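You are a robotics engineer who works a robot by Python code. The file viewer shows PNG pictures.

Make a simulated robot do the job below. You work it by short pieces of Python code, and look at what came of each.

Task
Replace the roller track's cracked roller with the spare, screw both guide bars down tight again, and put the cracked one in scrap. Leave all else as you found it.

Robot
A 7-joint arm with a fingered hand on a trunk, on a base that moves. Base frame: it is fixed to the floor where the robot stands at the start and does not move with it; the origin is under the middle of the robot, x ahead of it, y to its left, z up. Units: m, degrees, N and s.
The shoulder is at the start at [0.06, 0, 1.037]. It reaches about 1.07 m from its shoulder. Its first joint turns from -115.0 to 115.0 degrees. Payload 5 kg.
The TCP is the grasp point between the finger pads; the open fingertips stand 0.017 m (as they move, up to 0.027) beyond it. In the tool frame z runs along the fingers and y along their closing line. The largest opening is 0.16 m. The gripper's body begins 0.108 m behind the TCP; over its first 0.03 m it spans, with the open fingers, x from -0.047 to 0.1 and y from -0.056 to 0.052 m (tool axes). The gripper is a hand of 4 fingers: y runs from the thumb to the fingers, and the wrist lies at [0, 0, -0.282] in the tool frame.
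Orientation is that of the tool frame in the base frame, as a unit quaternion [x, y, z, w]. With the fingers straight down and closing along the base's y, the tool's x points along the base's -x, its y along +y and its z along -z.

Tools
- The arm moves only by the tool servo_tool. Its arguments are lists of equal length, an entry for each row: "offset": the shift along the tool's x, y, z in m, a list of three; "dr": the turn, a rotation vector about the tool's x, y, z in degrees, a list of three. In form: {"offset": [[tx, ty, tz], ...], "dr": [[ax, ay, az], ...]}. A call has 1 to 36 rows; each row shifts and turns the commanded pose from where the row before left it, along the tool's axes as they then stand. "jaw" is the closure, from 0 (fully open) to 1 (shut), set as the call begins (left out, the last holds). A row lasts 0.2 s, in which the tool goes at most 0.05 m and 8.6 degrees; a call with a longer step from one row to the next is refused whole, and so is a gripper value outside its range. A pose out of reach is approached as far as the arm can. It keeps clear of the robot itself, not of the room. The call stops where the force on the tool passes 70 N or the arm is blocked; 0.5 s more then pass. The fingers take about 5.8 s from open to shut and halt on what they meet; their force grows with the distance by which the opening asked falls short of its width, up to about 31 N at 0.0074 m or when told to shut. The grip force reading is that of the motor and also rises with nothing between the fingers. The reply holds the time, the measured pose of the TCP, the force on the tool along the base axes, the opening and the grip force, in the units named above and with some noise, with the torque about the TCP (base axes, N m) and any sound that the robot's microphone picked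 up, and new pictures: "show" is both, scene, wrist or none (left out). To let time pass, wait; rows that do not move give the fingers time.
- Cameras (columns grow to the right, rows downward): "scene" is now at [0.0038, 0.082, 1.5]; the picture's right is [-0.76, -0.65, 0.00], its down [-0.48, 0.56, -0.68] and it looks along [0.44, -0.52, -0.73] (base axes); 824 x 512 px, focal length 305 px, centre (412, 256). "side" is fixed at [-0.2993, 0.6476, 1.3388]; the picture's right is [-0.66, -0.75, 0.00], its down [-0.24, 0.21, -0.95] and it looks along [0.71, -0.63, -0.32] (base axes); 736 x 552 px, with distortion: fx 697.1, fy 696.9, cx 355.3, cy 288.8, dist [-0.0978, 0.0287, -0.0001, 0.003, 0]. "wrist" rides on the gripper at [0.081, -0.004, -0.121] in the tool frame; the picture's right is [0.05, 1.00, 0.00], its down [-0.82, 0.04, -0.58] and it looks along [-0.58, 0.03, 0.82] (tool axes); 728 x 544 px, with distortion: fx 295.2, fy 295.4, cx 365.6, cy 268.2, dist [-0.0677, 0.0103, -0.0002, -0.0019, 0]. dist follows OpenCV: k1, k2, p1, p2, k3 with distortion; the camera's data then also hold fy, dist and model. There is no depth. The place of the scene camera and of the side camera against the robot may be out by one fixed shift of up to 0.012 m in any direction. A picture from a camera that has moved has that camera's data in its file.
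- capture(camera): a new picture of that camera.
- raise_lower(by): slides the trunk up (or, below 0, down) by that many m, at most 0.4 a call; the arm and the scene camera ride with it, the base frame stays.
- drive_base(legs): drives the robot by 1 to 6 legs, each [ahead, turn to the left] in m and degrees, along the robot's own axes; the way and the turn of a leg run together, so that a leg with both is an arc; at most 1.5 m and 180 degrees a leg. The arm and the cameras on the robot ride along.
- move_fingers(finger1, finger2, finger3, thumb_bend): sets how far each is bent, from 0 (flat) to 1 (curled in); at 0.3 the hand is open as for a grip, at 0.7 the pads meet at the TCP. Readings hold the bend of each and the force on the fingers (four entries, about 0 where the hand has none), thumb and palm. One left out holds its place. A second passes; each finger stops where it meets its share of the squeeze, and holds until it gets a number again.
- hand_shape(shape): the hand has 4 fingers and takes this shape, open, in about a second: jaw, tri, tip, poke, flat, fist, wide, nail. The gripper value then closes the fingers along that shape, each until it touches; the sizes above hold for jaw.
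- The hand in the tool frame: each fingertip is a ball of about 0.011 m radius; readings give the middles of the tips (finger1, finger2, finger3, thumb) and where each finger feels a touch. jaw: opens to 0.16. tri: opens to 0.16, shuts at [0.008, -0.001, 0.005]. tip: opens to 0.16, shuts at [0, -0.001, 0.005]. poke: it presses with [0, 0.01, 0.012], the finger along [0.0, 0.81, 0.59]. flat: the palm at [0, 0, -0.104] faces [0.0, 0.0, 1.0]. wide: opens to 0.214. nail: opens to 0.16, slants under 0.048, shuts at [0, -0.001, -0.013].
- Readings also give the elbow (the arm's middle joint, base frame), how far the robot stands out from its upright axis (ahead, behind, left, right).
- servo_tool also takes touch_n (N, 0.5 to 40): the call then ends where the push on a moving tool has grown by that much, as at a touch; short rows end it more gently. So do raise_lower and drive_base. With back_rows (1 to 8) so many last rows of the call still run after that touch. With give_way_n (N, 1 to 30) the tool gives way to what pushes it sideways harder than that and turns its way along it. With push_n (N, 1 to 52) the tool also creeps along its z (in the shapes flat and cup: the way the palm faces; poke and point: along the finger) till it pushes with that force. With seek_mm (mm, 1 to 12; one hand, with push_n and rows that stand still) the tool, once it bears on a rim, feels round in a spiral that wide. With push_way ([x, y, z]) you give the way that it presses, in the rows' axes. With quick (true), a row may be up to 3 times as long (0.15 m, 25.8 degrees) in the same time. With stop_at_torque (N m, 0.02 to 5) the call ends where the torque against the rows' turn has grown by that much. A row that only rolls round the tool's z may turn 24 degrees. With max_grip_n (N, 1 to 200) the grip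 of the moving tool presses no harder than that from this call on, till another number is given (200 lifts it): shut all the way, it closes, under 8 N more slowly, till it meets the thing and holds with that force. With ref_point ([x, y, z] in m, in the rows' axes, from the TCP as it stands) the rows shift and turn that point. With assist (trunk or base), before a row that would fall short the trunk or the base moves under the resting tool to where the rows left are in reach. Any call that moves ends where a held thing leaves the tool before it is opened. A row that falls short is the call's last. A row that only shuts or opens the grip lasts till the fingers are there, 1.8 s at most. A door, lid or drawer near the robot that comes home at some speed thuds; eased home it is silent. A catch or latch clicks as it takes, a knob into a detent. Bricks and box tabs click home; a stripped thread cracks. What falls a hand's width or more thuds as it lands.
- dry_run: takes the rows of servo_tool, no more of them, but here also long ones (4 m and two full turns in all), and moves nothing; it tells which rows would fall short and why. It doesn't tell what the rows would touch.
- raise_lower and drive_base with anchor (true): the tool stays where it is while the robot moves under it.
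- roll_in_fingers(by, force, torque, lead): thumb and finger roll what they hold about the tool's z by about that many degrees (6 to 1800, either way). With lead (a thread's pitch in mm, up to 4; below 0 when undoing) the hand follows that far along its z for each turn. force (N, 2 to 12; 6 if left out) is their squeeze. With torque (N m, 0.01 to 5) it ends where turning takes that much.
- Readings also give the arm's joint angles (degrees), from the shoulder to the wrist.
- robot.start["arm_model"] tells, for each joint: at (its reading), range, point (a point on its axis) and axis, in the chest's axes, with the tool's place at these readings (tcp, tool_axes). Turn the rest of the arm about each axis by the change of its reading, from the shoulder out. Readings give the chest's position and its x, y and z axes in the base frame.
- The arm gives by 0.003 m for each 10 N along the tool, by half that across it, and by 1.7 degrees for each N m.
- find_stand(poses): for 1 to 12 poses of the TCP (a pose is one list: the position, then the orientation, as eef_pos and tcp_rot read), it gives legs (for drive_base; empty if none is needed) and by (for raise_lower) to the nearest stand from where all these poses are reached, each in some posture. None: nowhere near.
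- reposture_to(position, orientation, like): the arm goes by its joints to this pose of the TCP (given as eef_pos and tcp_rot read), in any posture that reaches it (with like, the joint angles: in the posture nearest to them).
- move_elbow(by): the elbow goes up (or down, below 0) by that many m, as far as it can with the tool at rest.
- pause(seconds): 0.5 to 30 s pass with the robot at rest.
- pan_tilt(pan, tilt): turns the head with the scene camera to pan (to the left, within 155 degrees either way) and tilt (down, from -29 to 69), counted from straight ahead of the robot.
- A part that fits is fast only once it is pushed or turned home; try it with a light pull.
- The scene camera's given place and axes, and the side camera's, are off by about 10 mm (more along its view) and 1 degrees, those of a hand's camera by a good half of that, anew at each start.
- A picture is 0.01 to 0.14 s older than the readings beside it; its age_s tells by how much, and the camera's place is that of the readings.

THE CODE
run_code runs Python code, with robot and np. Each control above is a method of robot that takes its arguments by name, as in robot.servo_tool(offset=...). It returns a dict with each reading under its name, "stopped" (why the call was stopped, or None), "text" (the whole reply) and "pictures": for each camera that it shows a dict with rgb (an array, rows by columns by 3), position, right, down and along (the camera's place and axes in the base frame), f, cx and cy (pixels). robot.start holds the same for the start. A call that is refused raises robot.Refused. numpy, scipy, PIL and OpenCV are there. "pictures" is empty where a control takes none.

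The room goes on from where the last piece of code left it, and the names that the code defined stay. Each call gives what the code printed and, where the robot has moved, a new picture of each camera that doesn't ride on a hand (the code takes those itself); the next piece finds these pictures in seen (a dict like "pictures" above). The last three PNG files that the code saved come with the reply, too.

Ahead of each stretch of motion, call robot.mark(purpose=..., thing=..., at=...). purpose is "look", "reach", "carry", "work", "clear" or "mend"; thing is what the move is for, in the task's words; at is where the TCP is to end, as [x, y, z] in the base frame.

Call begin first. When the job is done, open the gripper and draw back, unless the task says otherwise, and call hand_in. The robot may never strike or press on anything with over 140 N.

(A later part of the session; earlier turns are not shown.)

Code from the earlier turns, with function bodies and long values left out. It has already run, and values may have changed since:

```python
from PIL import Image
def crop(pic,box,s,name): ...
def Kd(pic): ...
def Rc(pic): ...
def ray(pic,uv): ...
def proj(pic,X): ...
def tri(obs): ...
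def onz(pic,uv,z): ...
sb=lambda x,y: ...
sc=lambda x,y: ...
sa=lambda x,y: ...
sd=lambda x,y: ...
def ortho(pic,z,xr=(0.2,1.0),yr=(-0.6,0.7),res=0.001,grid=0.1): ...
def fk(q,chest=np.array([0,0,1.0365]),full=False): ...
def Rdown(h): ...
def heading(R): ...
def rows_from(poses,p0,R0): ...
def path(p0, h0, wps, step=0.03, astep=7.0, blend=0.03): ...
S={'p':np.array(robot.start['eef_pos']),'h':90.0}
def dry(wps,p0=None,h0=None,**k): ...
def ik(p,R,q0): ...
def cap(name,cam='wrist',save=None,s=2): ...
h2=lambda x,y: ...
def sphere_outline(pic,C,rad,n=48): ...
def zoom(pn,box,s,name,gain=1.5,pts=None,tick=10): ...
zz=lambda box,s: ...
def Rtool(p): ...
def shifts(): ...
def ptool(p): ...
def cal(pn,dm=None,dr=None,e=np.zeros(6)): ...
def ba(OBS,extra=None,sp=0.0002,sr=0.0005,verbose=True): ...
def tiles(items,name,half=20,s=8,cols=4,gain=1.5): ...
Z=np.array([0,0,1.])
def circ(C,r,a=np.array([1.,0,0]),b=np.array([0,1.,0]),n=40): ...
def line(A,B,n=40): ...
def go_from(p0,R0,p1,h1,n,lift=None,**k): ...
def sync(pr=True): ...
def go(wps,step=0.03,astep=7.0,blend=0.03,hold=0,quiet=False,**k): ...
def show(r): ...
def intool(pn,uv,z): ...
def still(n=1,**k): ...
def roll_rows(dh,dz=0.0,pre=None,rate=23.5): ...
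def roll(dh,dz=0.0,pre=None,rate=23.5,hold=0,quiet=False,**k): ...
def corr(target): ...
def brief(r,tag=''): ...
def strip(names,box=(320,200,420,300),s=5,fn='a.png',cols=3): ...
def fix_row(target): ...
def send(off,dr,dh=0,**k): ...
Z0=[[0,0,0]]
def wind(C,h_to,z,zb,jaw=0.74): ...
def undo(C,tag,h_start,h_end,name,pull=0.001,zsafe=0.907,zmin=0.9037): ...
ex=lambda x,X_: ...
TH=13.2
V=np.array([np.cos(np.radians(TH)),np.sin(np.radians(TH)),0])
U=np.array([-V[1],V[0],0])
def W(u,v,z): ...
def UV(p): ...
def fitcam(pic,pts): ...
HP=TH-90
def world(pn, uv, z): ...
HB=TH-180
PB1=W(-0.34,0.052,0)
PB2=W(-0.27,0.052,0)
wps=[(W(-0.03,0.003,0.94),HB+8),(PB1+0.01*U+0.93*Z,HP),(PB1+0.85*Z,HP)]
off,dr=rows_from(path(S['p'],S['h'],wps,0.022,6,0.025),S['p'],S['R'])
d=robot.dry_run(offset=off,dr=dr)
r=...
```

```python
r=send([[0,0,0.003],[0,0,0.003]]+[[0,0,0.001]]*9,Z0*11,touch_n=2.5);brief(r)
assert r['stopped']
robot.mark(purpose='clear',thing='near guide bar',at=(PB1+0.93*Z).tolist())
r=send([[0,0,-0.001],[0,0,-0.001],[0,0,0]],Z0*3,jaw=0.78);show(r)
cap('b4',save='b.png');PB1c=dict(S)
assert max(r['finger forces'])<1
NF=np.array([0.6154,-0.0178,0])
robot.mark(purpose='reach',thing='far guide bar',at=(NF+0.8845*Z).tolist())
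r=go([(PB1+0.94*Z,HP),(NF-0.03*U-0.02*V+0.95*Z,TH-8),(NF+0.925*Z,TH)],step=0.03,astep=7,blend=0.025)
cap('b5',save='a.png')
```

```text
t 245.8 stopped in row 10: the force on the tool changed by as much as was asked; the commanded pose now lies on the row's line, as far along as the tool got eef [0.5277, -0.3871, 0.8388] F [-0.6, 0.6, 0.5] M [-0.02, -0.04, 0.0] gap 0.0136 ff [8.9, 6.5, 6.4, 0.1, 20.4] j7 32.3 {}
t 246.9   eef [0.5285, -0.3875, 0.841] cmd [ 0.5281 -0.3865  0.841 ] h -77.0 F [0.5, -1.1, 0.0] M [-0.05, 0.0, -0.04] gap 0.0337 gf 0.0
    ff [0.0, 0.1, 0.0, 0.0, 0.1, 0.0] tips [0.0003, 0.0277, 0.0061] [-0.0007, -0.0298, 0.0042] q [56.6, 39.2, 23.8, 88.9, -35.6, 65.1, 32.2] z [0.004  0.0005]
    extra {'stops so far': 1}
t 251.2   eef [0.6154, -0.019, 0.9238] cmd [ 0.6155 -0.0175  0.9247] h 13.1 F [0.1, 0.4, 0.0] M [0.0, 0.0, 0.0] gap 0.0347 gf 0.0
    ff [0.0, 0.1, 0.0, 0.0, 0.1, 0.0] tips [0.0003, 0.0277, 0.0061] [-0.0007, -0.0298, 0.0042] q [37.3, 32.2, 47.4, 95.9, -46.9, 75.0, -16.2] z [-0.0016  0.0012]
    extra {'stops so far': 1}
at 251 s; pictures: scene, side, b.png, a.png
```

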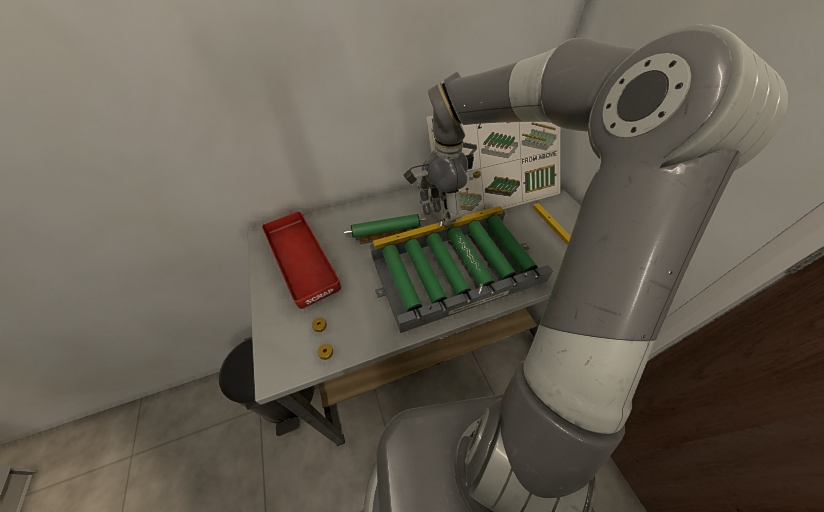

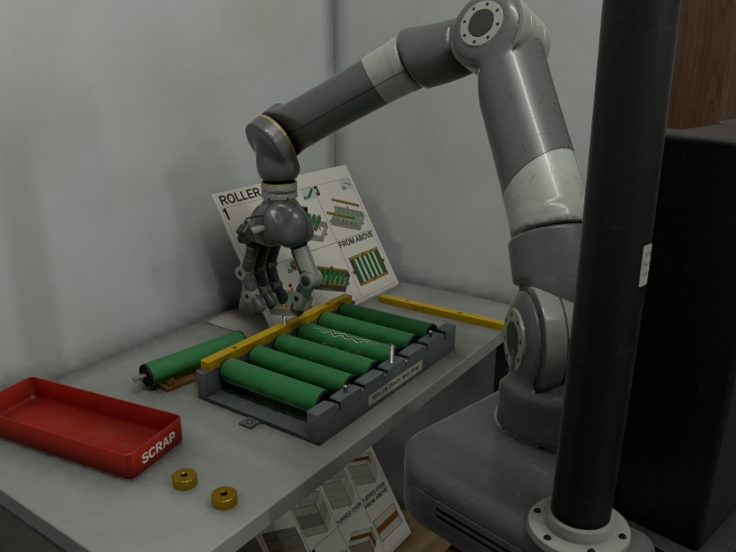

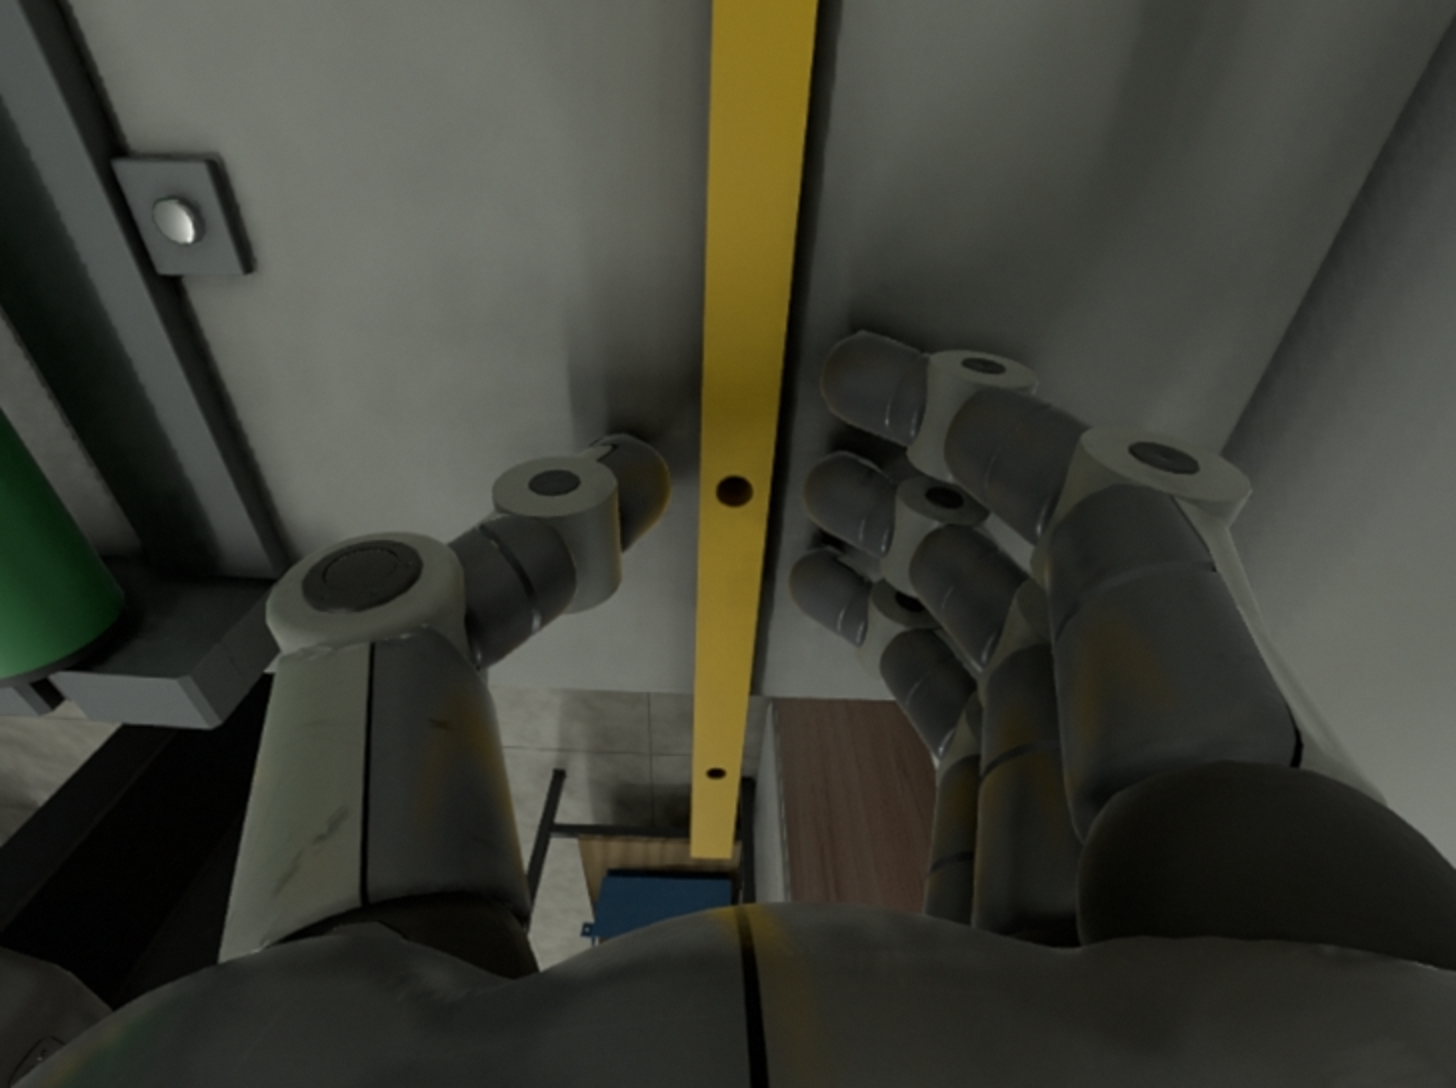

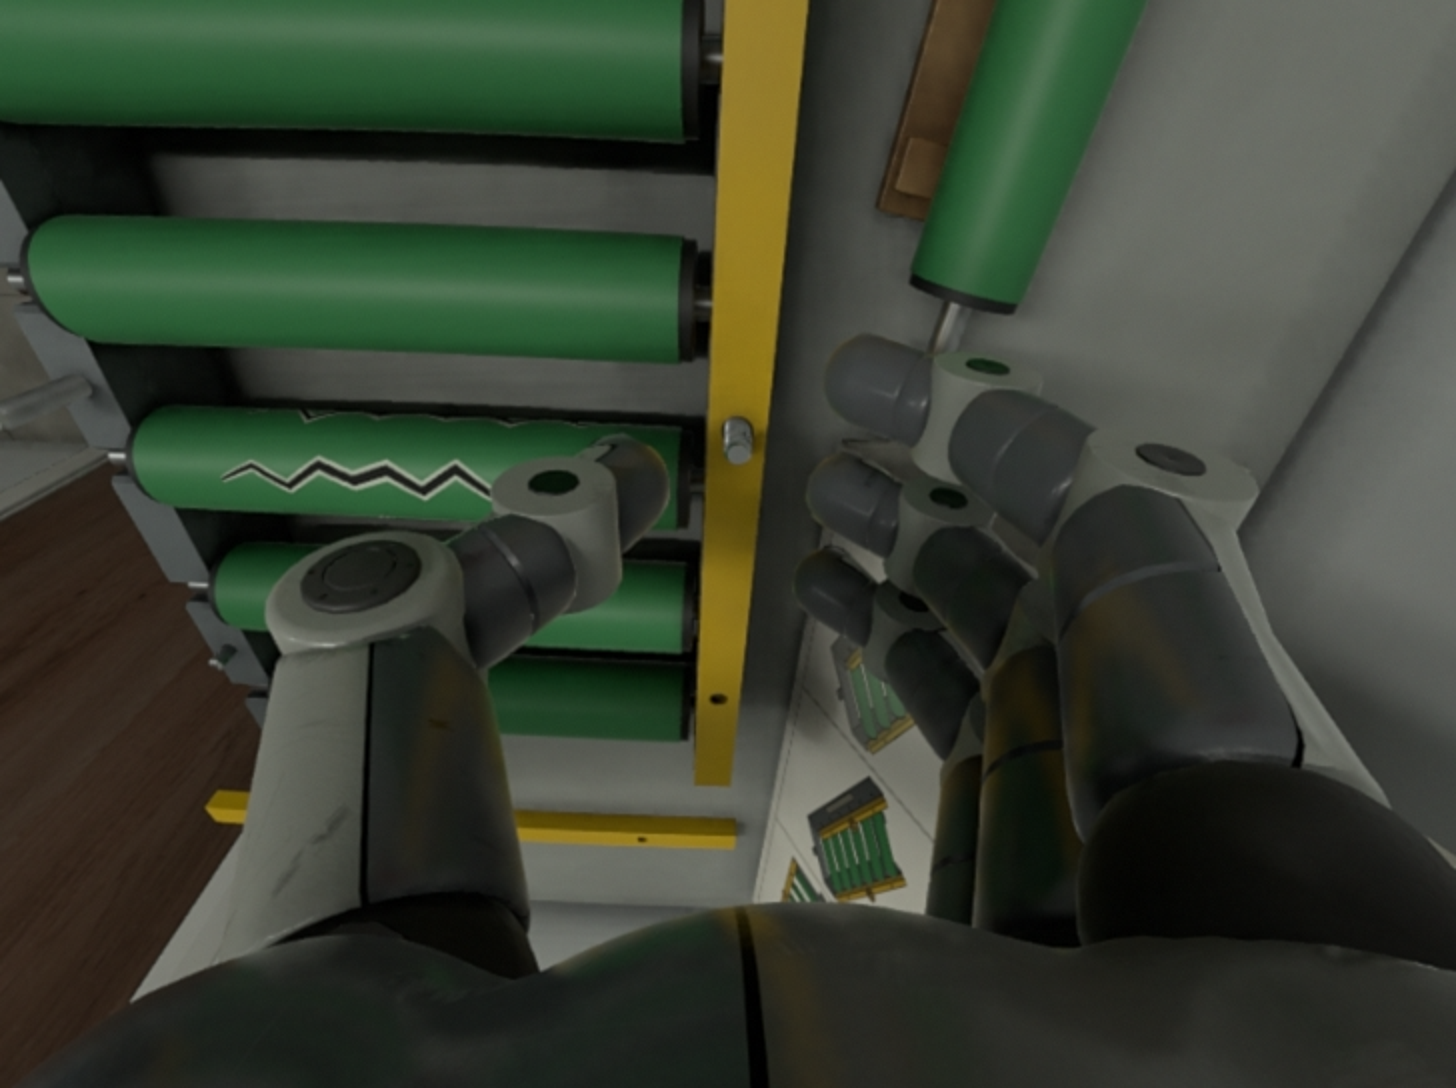

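```python
r=go([(NF+0.8848*Z,TH)],step=0.01,touch_n=4,quiet=True);brief(r)
assert not r['stopped']
r=still(1,jaw=1.0,max_grip_n=20)
cap('b6');GF=dict(S)
assert min(r['finger forces'][:3])>2
robot.mark(purpose='carry',thing='far guide bar',at=(PB2+0.839*Z).tolist())
r=send([[0,0,-0.002]]*2+[[0,0,-0.005]]*8,Z0*10,touch_n=10);show(r)
cap('b7')
Image.fromarray(np.hstack([zoom(n,(200,0,540,470),2,None,tick=50) for n in('b6','b7')])).save('a.png')
```

```text
t 253.4  eef [0.6149, -0.0166, 0.8834] F [0.0, -0.3, 0.5] M [-0.03, 0.01, -0.02] gap 0.0347 ff [0.0, 0.2, 0.1, 0.1, 0.0] j7 -12.6 {}
t 255.1   eef [0.6158, -0.0185, 0.8834] cmd [ 0.6155 -0.0182  0.885 ] h 13.1 F [0.2, -0.28, 0.46] M [-0.06, 0.0, 0.05] gap 0.0139 gf 19.8
    ff [5.5, 6.2, 7.0, 0.0, 18.4, 0.1] tips [0.0, 0.017, 0.0058] [0.0, -0.0175, 0.0041] q [36.2, 34.8, 45.5, 98.2, -47.4, 69.5, -12.7] z [-0.0016  0.0012]
    extra {'touch': [[0.0302, 0.0094, 0.0064], [-0.0006, 0.0098, 0.0059], [-0.0302, 0.0097, 0.006], [-0.0002, -0.0096, 0.0038]], 'stops so far': 1}
t 257.6   eef [0.6157, -0.0186, 0.9279] cmd [ 0.6155 -0.0182  0.929 ] h 12.9 F [0.2, 1.2, -0.6] M [-0.02, 0.0, 0.02] gap 0.0139 gf 20.4
    ff [6.1, 6.2, 6.7, 0.0, 18.9, 0.0] tips [0.0, 0.017, 0.0058] [0.0, -0.0175, 0.0041] q [37.0, 31.3, 46.6, 95.9, -45.8, 75.1, -17.0] z [-0.0016  0.0012]
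    extra {'touch': [[0.0297, 0.0096, 0.0049], [-0.0006, 0.0081, 0.0061], [-0.0306, 0.0091, 0.0059], [0.001, -0.0092, 0.004]], 'stops so far': 1}
at 258 s; pictures: scene, side, a.png
```

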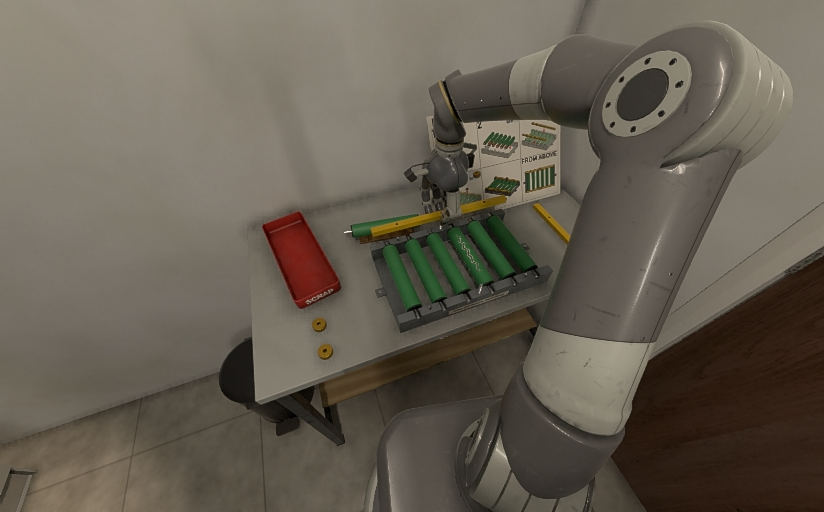

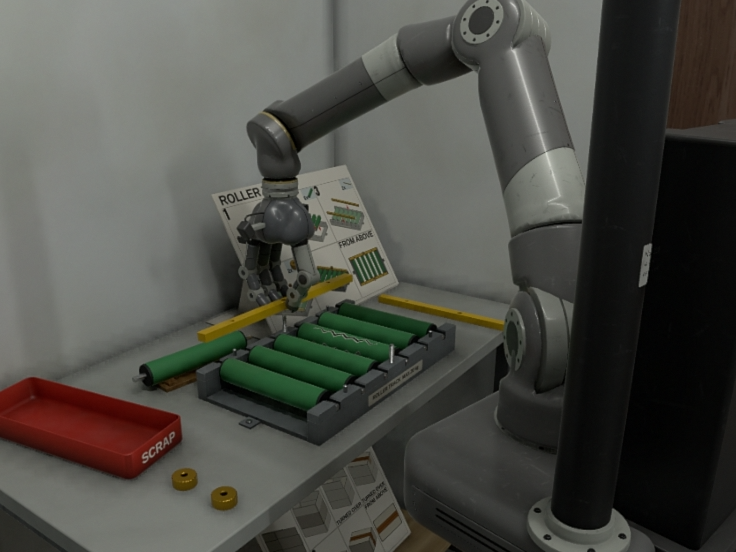

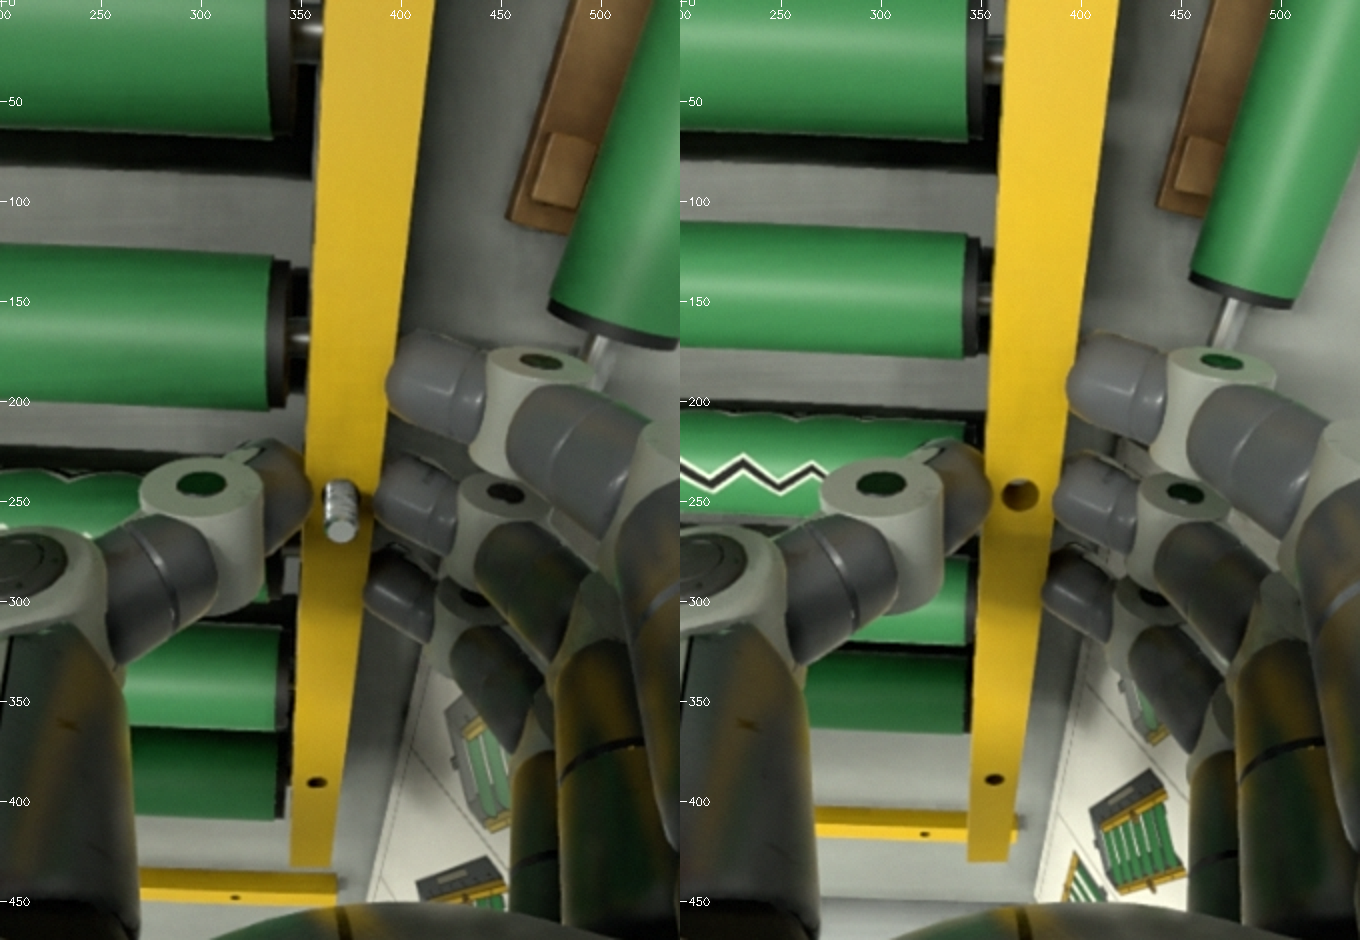

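```python
wps=[(W(-0.015,0.195,0.942),TH-3),(PB2+0.008*U+0.932*Z,HP),(PB2+0.848*Z,HP)]
off,dr=rows_from(path(S['p'],S['h'],wps,0.022,6,0.025),S['p'],S['R']);d=robot.dry_run(offset=off,dr=dr)
assert 'every row' in d['text']
r=go(wps,step=0.022,astep=6,blend=0.025,quiet=True);brief(r)
r=send([[0,0,0.003],[0,0,0.002]]+[[0,0,0.001]]*9,Z0*11,touch_n=2.5);brief(r)
assert r['stopped'] and r['eef_pos'][2]<0.843
robot.mark(purpose='clear',thing='far guide bar',at=(PB2+0.93*Z).tolist())
r=send([[0,0,-0.001],[0,0,-0.001],[0,0,0]],Z0*3,jaw=0.78);brief(r)
cap('b8',save='b.png');PB2c=dict(S)
assert max(r['finger forces'])<1
RC=W(-0.031,0.11,0)
robot.mark(purpose='reach',thing='cracked roller',at=(RC+0.873*Z).tolist())
r=go([(PB2+0.935*Z,HP),(RC-0.025*U+0.94*Z,HP),(RC+0.915*Z,HP)],step=0.03,astep=7,blend=0.025,jaw=0.745)
cap('r0',save='a.png')
```

```text
t 262.5  eef [0.5125, -0.3198, 0.847] F [-1.3, 0.2, -1.0] M [-0.04, 0.0, 0.01] gap 0.0137 ff [6.7, 6.1, 7.6, 0.0, 20.3] j7 38.2 {}
 t 264.6 stopped in row 8: the force on the tool changed by as much as was asked; the commanded pose now lies on the row's line, as far along as the tool got eef [0.5117, -0.3201, 0.8396] F [0.4, 0.1, 0.9] M [-0.02, 0.03, 0.0] gap 0.0137 ff [6.7, 6.2, 8.1, 0.1, 21.4] j7 38.7 {}
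 t 265.6  eef [0.512, -0.3192, 0.841] F [0.1, 0.4, 0.7] M [-0.01, 0.03, 0.0] gap 0.0318 ff [0.0, 0.0, 0.0, 0.0, 0.0] j7 38.7 {}
t 268.9   eef [0.5132, -0.0723, 0.9152] cmd [ 0.5141 -0.0725  0.9153] h -76.9 F [-0.2, 0.0, -0.9] M [-0.02, 0.01, 0.02] gap 0.0389 gf 0.0
    ff [0.1, 0.1, 0.1, 0.0, 0.0, 0.0] tips [-0.0003, 0.0315, 0.0063] [-0.0002, -0.0329, 0.0047] q [38.3, 14.5, 32.5, 115.1, -26.6, 61.9, 59.9] z [ 0.0005 -0.004 ]
    extra {'stops so far': 1}
at 269 s; pictures: scene, side, b.png, a.png
```

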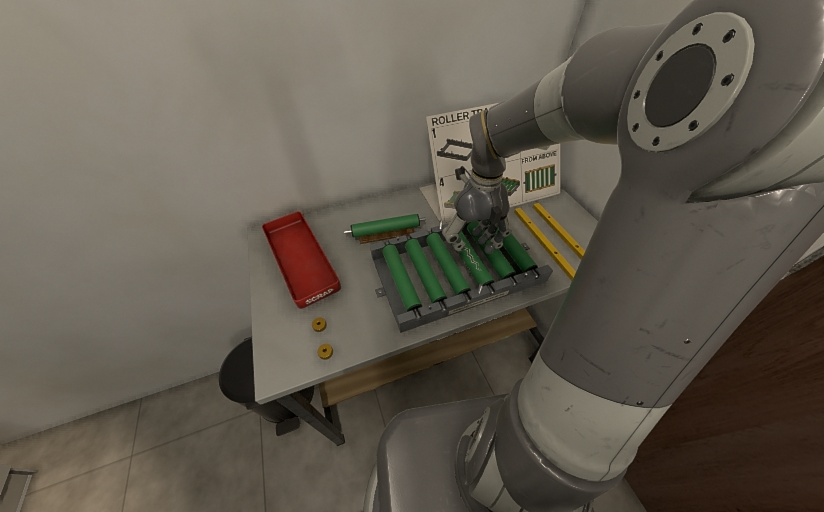

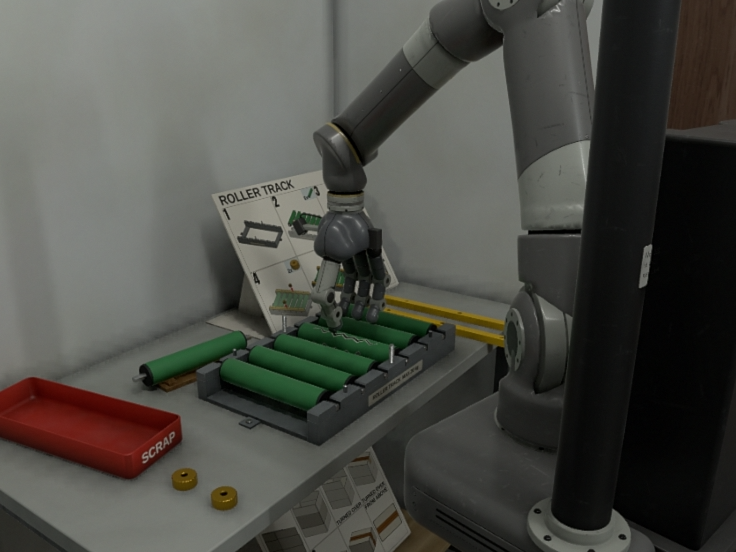

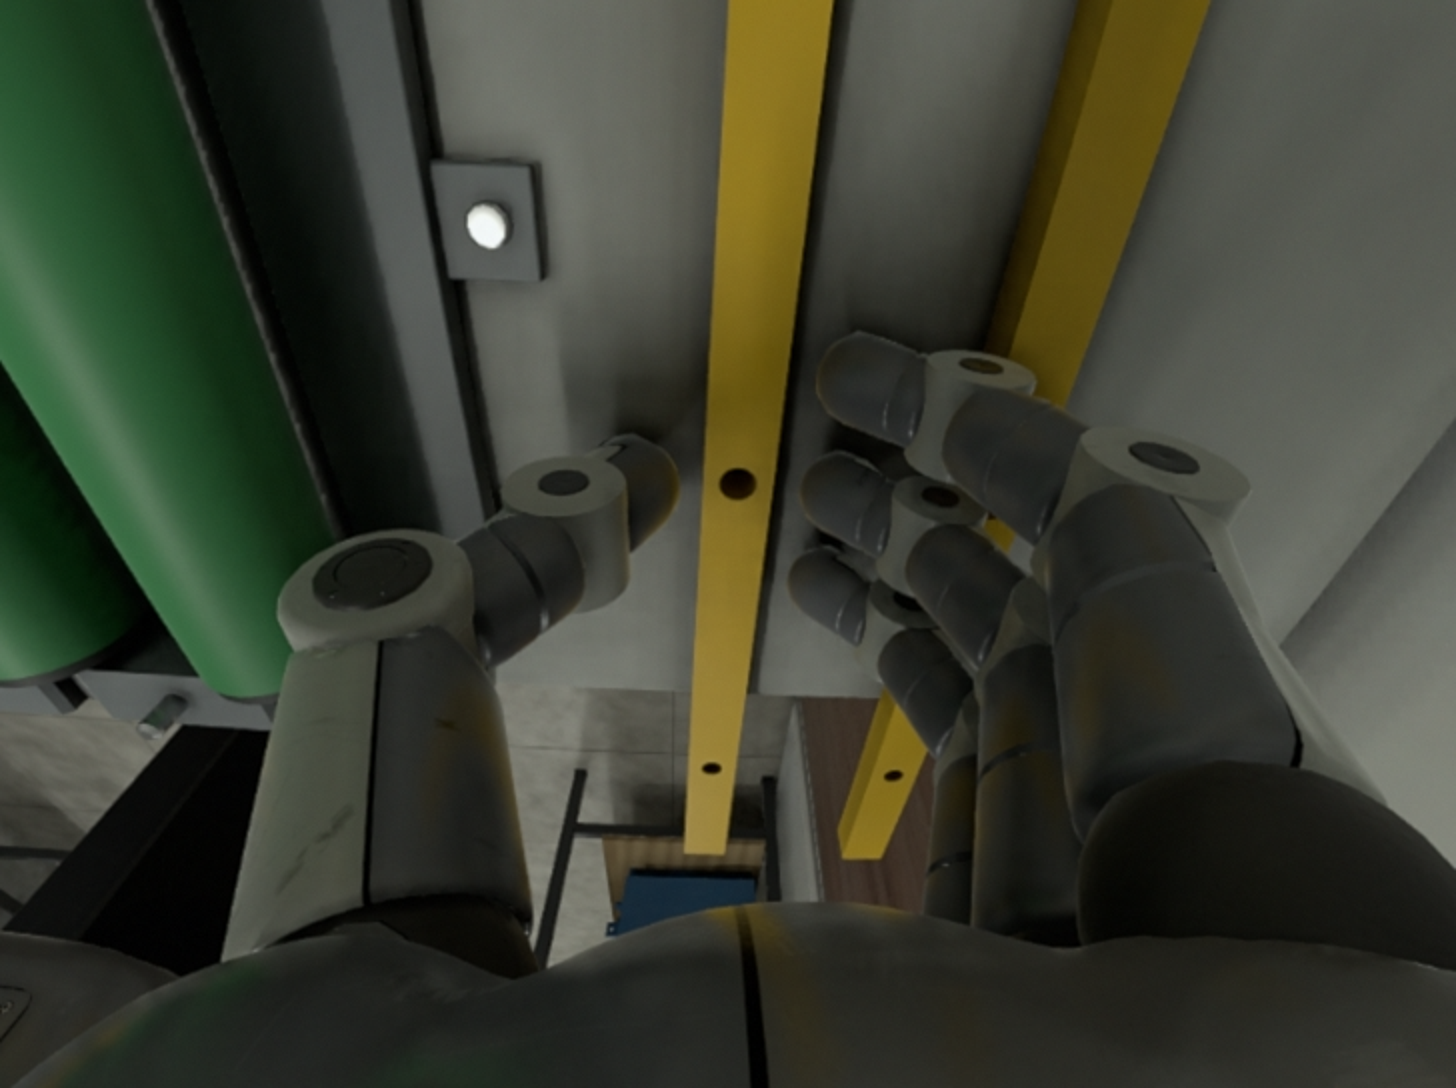

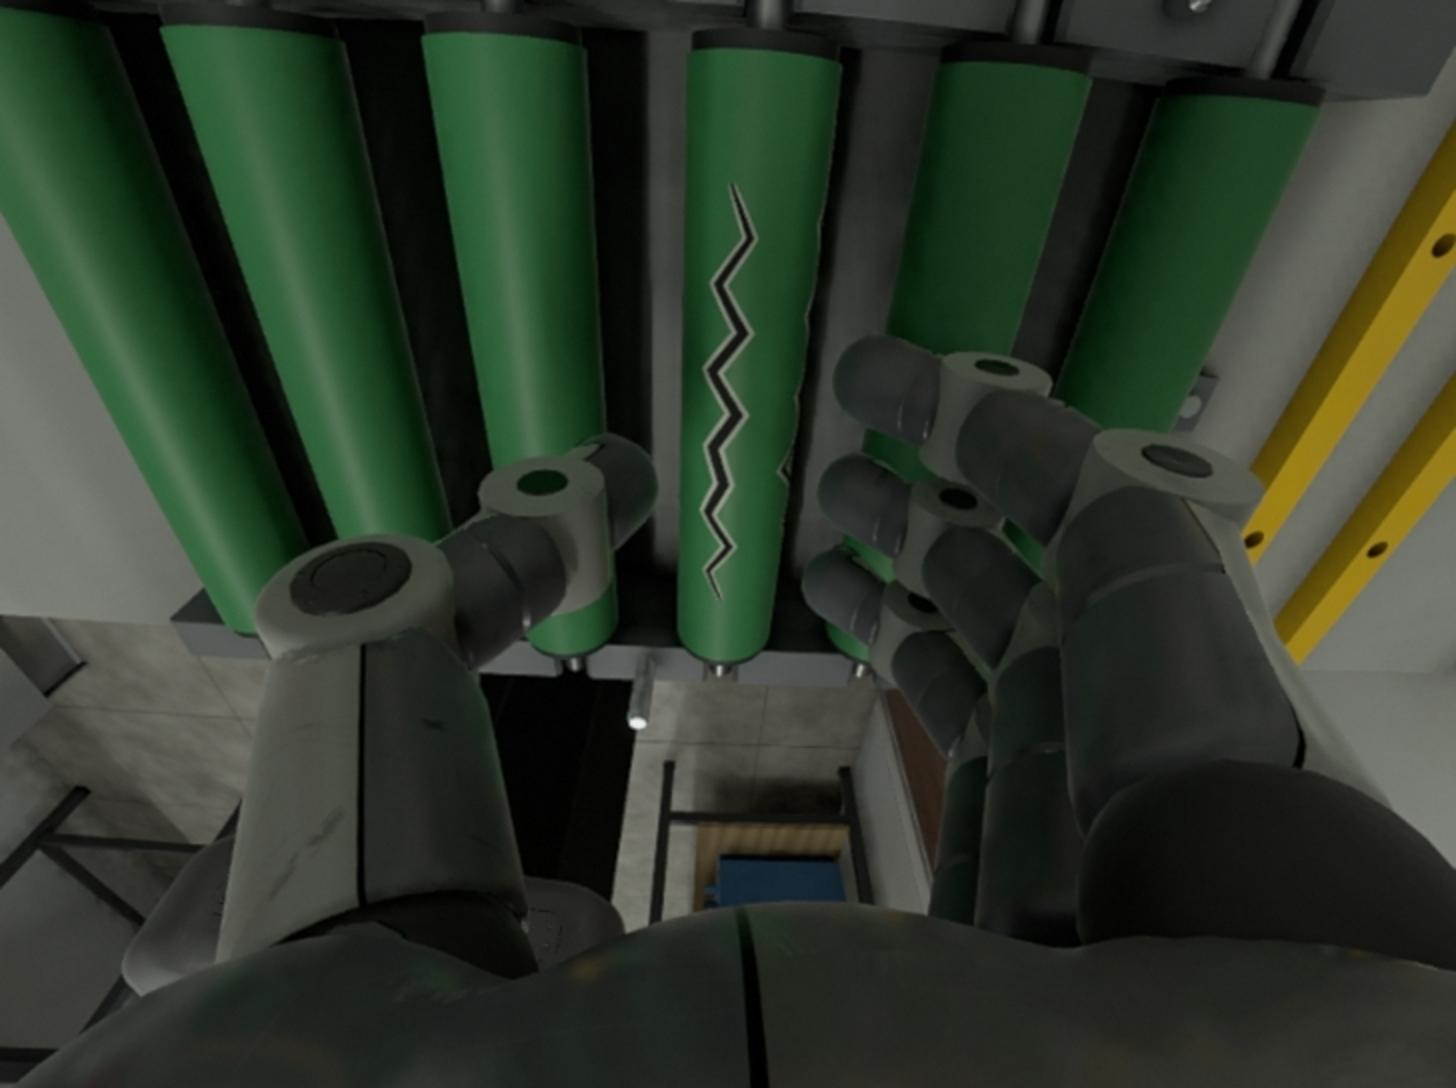

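```python
def green(rgb):
    a=rgb.astype(float);return a[...,1]-0.5*(a[...,0]+a[...,2])
def cyl_lines(pic,A,B,r,n=40):
    o=np.array(pic['position']);d=(B-A)/np.linalg.norm(B-A);w=(o-A)-((o-A)@d)*d;L=np.linalg.norm(w);w/=L;s=np.cross(d,w)
    return [line(A,B,n)+r*(w*r/L+sg*s*np.sqrt(1-(r/L)**2)) for sg in(-1,1)]
pic=cal('r0')
M=[]
for u in(0.155,0.093,0.031,-0.031,-0.093,-0.155):
    M+=cyl_lines(pic,W(u,0.013,0.860),W(u,0.207,0.860),0.018)
    M+=[circ(W(u,0.207,0.860),0.018,U,Z),circ(W(u,0.013,0.860),0.018,U,Z)]
for v in(-0.009,0.009,0.211):M.append(line(W(-0.2,v,0.8708),W(0.2,v,0.8708),120))
zoom('r0',(170,0,600,380),3,'a.png',pts=proj(pic,np.vstack(M)),tick=20,gain=2)
```

```text
at 269 s; pictures: a.png
```

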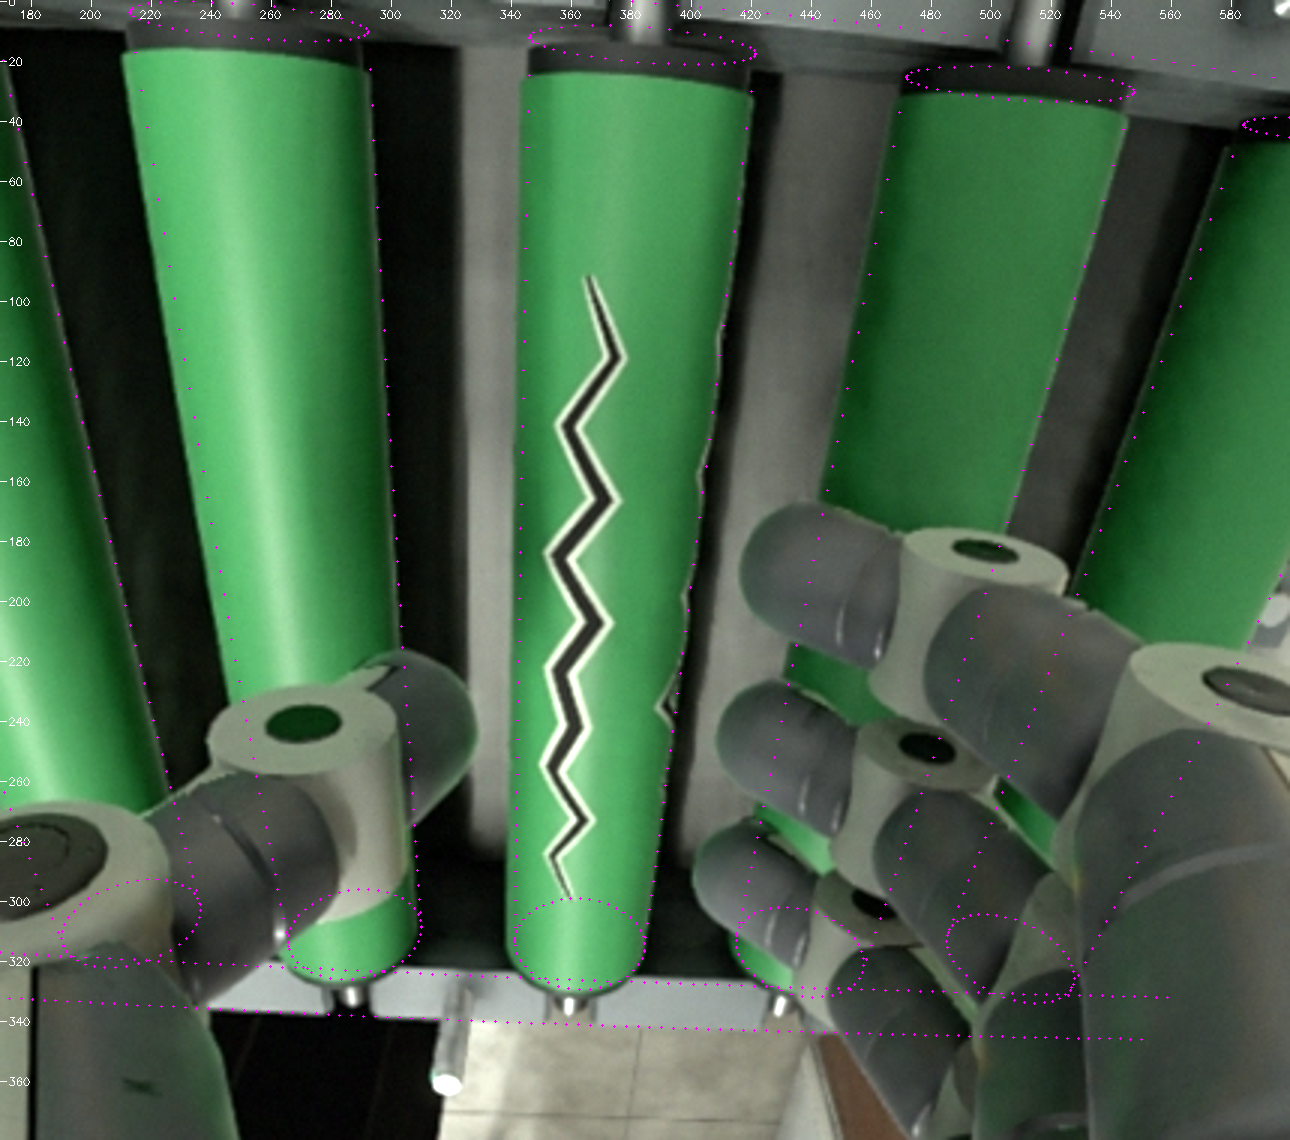

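```python
o,d=fix_row(W(-0.0308,0.109,0.905))
r=send(o+[[0,0,0.005]]*4+[[0,0,0.003]]*2+[[0,0,0.0015]]*9,d+Z0*15,touch_n=2.5,jaw=0.765);show(r)
cap('r1',save='a.png')
```

```text
t 272.2 STOP: stopped in row 13: the force on the tool changed by as much as was asked; the commanded pose now lies on the row's line, as far along as the tool got eef [0.5136, -0.0716, 0.8739] cmd [ 0.5134 -0.0728  0.8736] h -76.8 F [0.5, 0.6, 0.6] M [-0.05, 0.01, -0.02] gap 0.0375 gf 0.1
    ff [0.4, 0.5, 0.2, 0.0, 0.0, 0.0] tips [0.0, 0.0292, 0.0068] [-0.0004, -0.0321, 0.005] q [38.2, 18.6, 32.9, 117.3, -28.6, 55.6, 65.1] z [ 0.0049 -0.0075]
    extra {'touch': [None, [0.0005, 0.0529, -0.0019], [-0.0302, 0.0532, -0.0023], None], 'stops so far': 1, 'stopped in row 13': "the force on the tool changed by as much as was asked; the commanded pose now lies on the row's line, as far along as the tool got"}
at 272 s; pictures: scene, side, a.png
```

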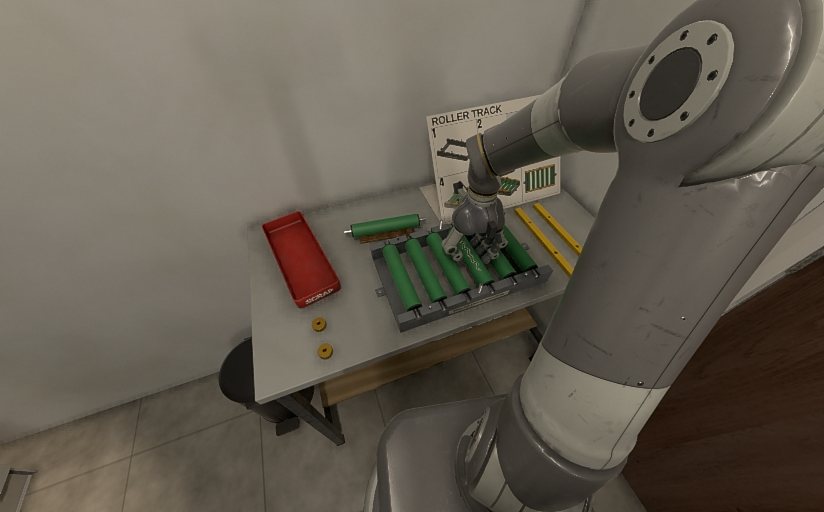

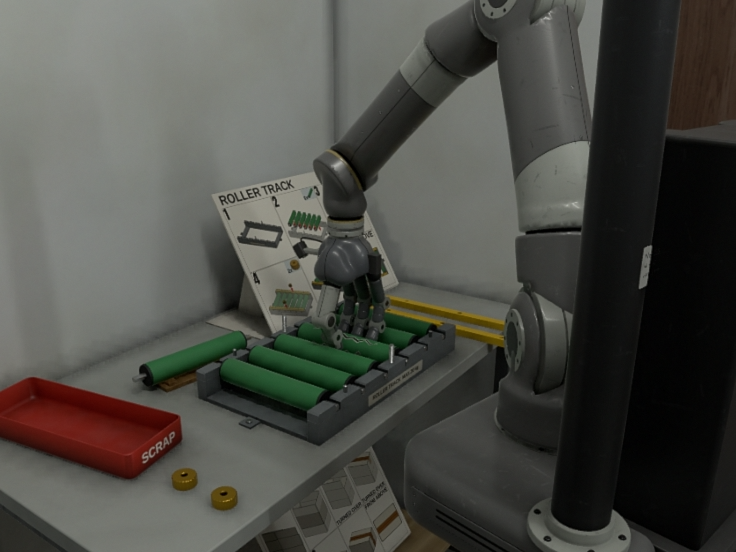

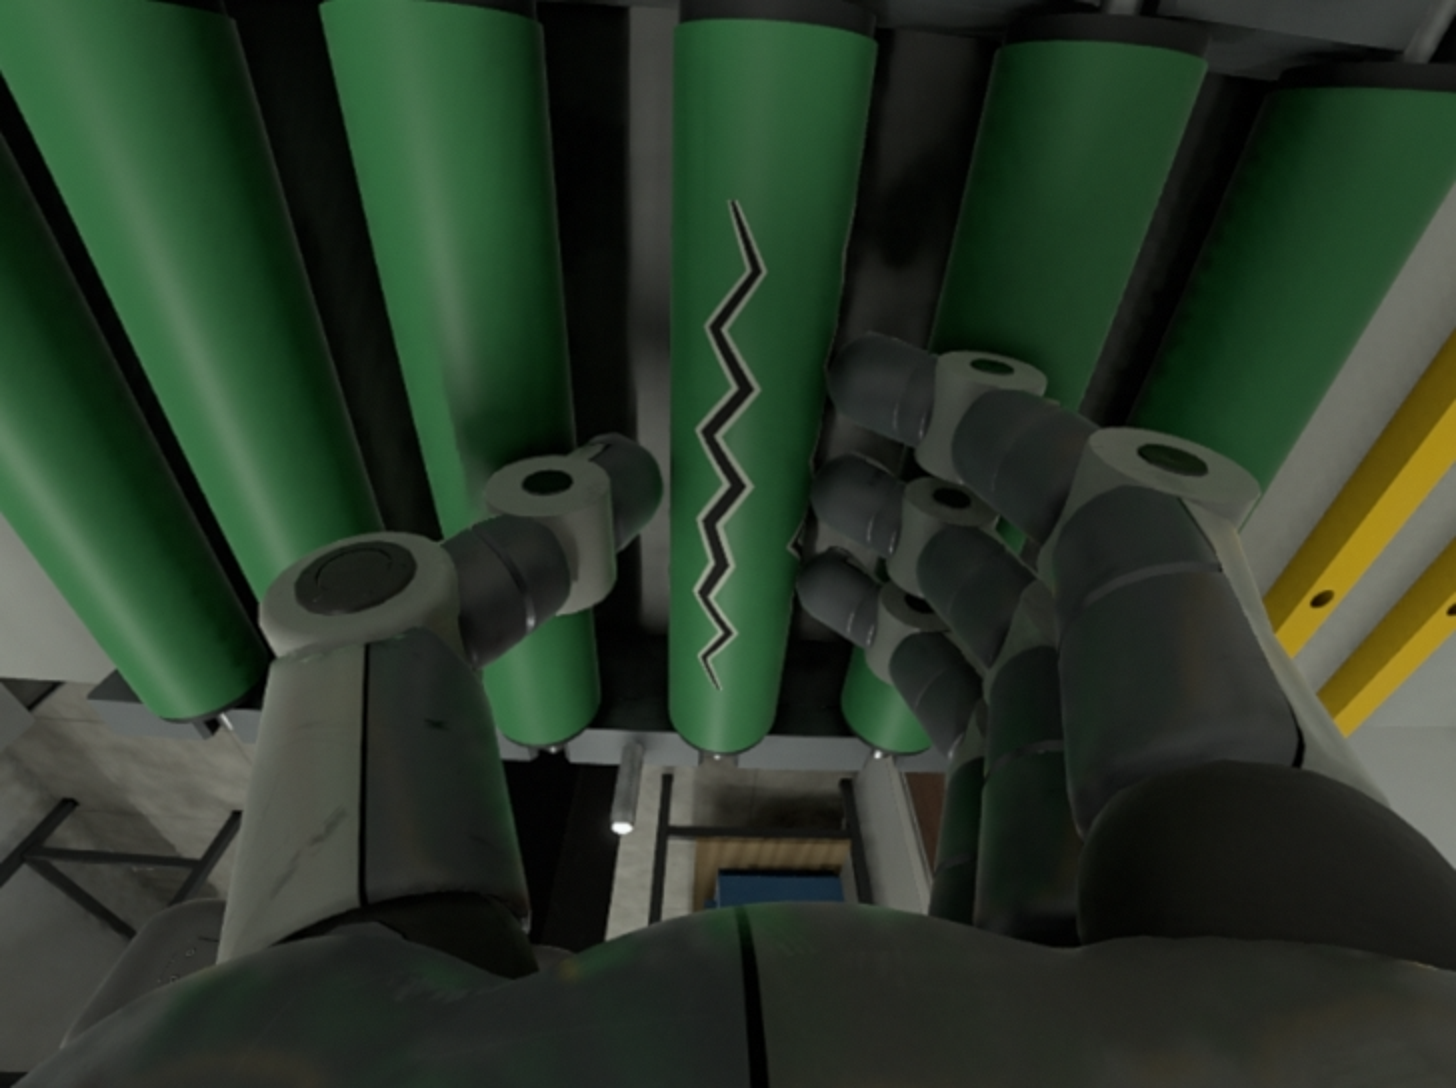

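```python
r=still(1,jaw=1.0,max_grip_n=20);GR=dict(S)
cap('r2')
robot.mark(purpose='carry',thing='cracked roller',at=W(0.38,0.29,0.86).tolist())
r=send([[0,0,-0.002]]*2+[[0,0,-0.005]]*5,Z0*7,touch_n=10);show(r)
cap('r3')
Image.fromarray(np.hstack([zoom(n,(200,0,540,470),2,None,tick=50,gain=2) for n in('r2','r3')])).save('a.png')
```

```text
t 273.3   eef [0.5138, -0.072, 0.8737] cmd [ 0.5131 -0.0728  0.8732] h -76.9 F [0.12, -0.75, 0.64] M [-0.01, 0.0, -0.09] gap 0.0301 gf 20.1
    ff [6.2, 5.7, 4.7, 0.0, 15.5, 0.0] tips [0.0003, 0.0264, 0.0055] [0.0, -0.0267, 0.0039] q [38.3, 18.6, 32.9, 117.3, -28.5, 55.6, 65.0] z [ 0.0047 -0.0055]
    extra {'touch': [[0.0297, 0.0178, 0.0092], [-0.0002, 0.0181, 0.0089], [-0.03, 0.0179, 0.0093], [-0.0002, -0.018, 0.0082]], 'stops so far': 1}
t 275.2   eef [0.5143, -0.0729, 0.9021] cmd [ 0.5129 -0.0729  0.9022] h -76.8 F [-1.0, -0.1, -1.6] M [0.04, 0.01, -0.01] gap 0.0301 gf 19.9
    ff [5.3, 5.4, 4.8, 0.0, 15.7, 0.0] tips [0.0003, 0.0264, 0.0055] [0.0, -0.0267, 0.0039] q [39.0, 15.8, 33.5, 115.8, -27.3, 60.0, 61.5] z [ 0.0047 -0.0055]
    extra {'touch': [[0.0305, 0.0181, 0.0083], [-0.0004, 0.0181, 0.0095], [-0.0302, 0.0179, 0.0089], [0.0002, -0.0179, 0.0083]], 'stops so far': 1}
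at 275 s; pictures: scene, side, a.png
```

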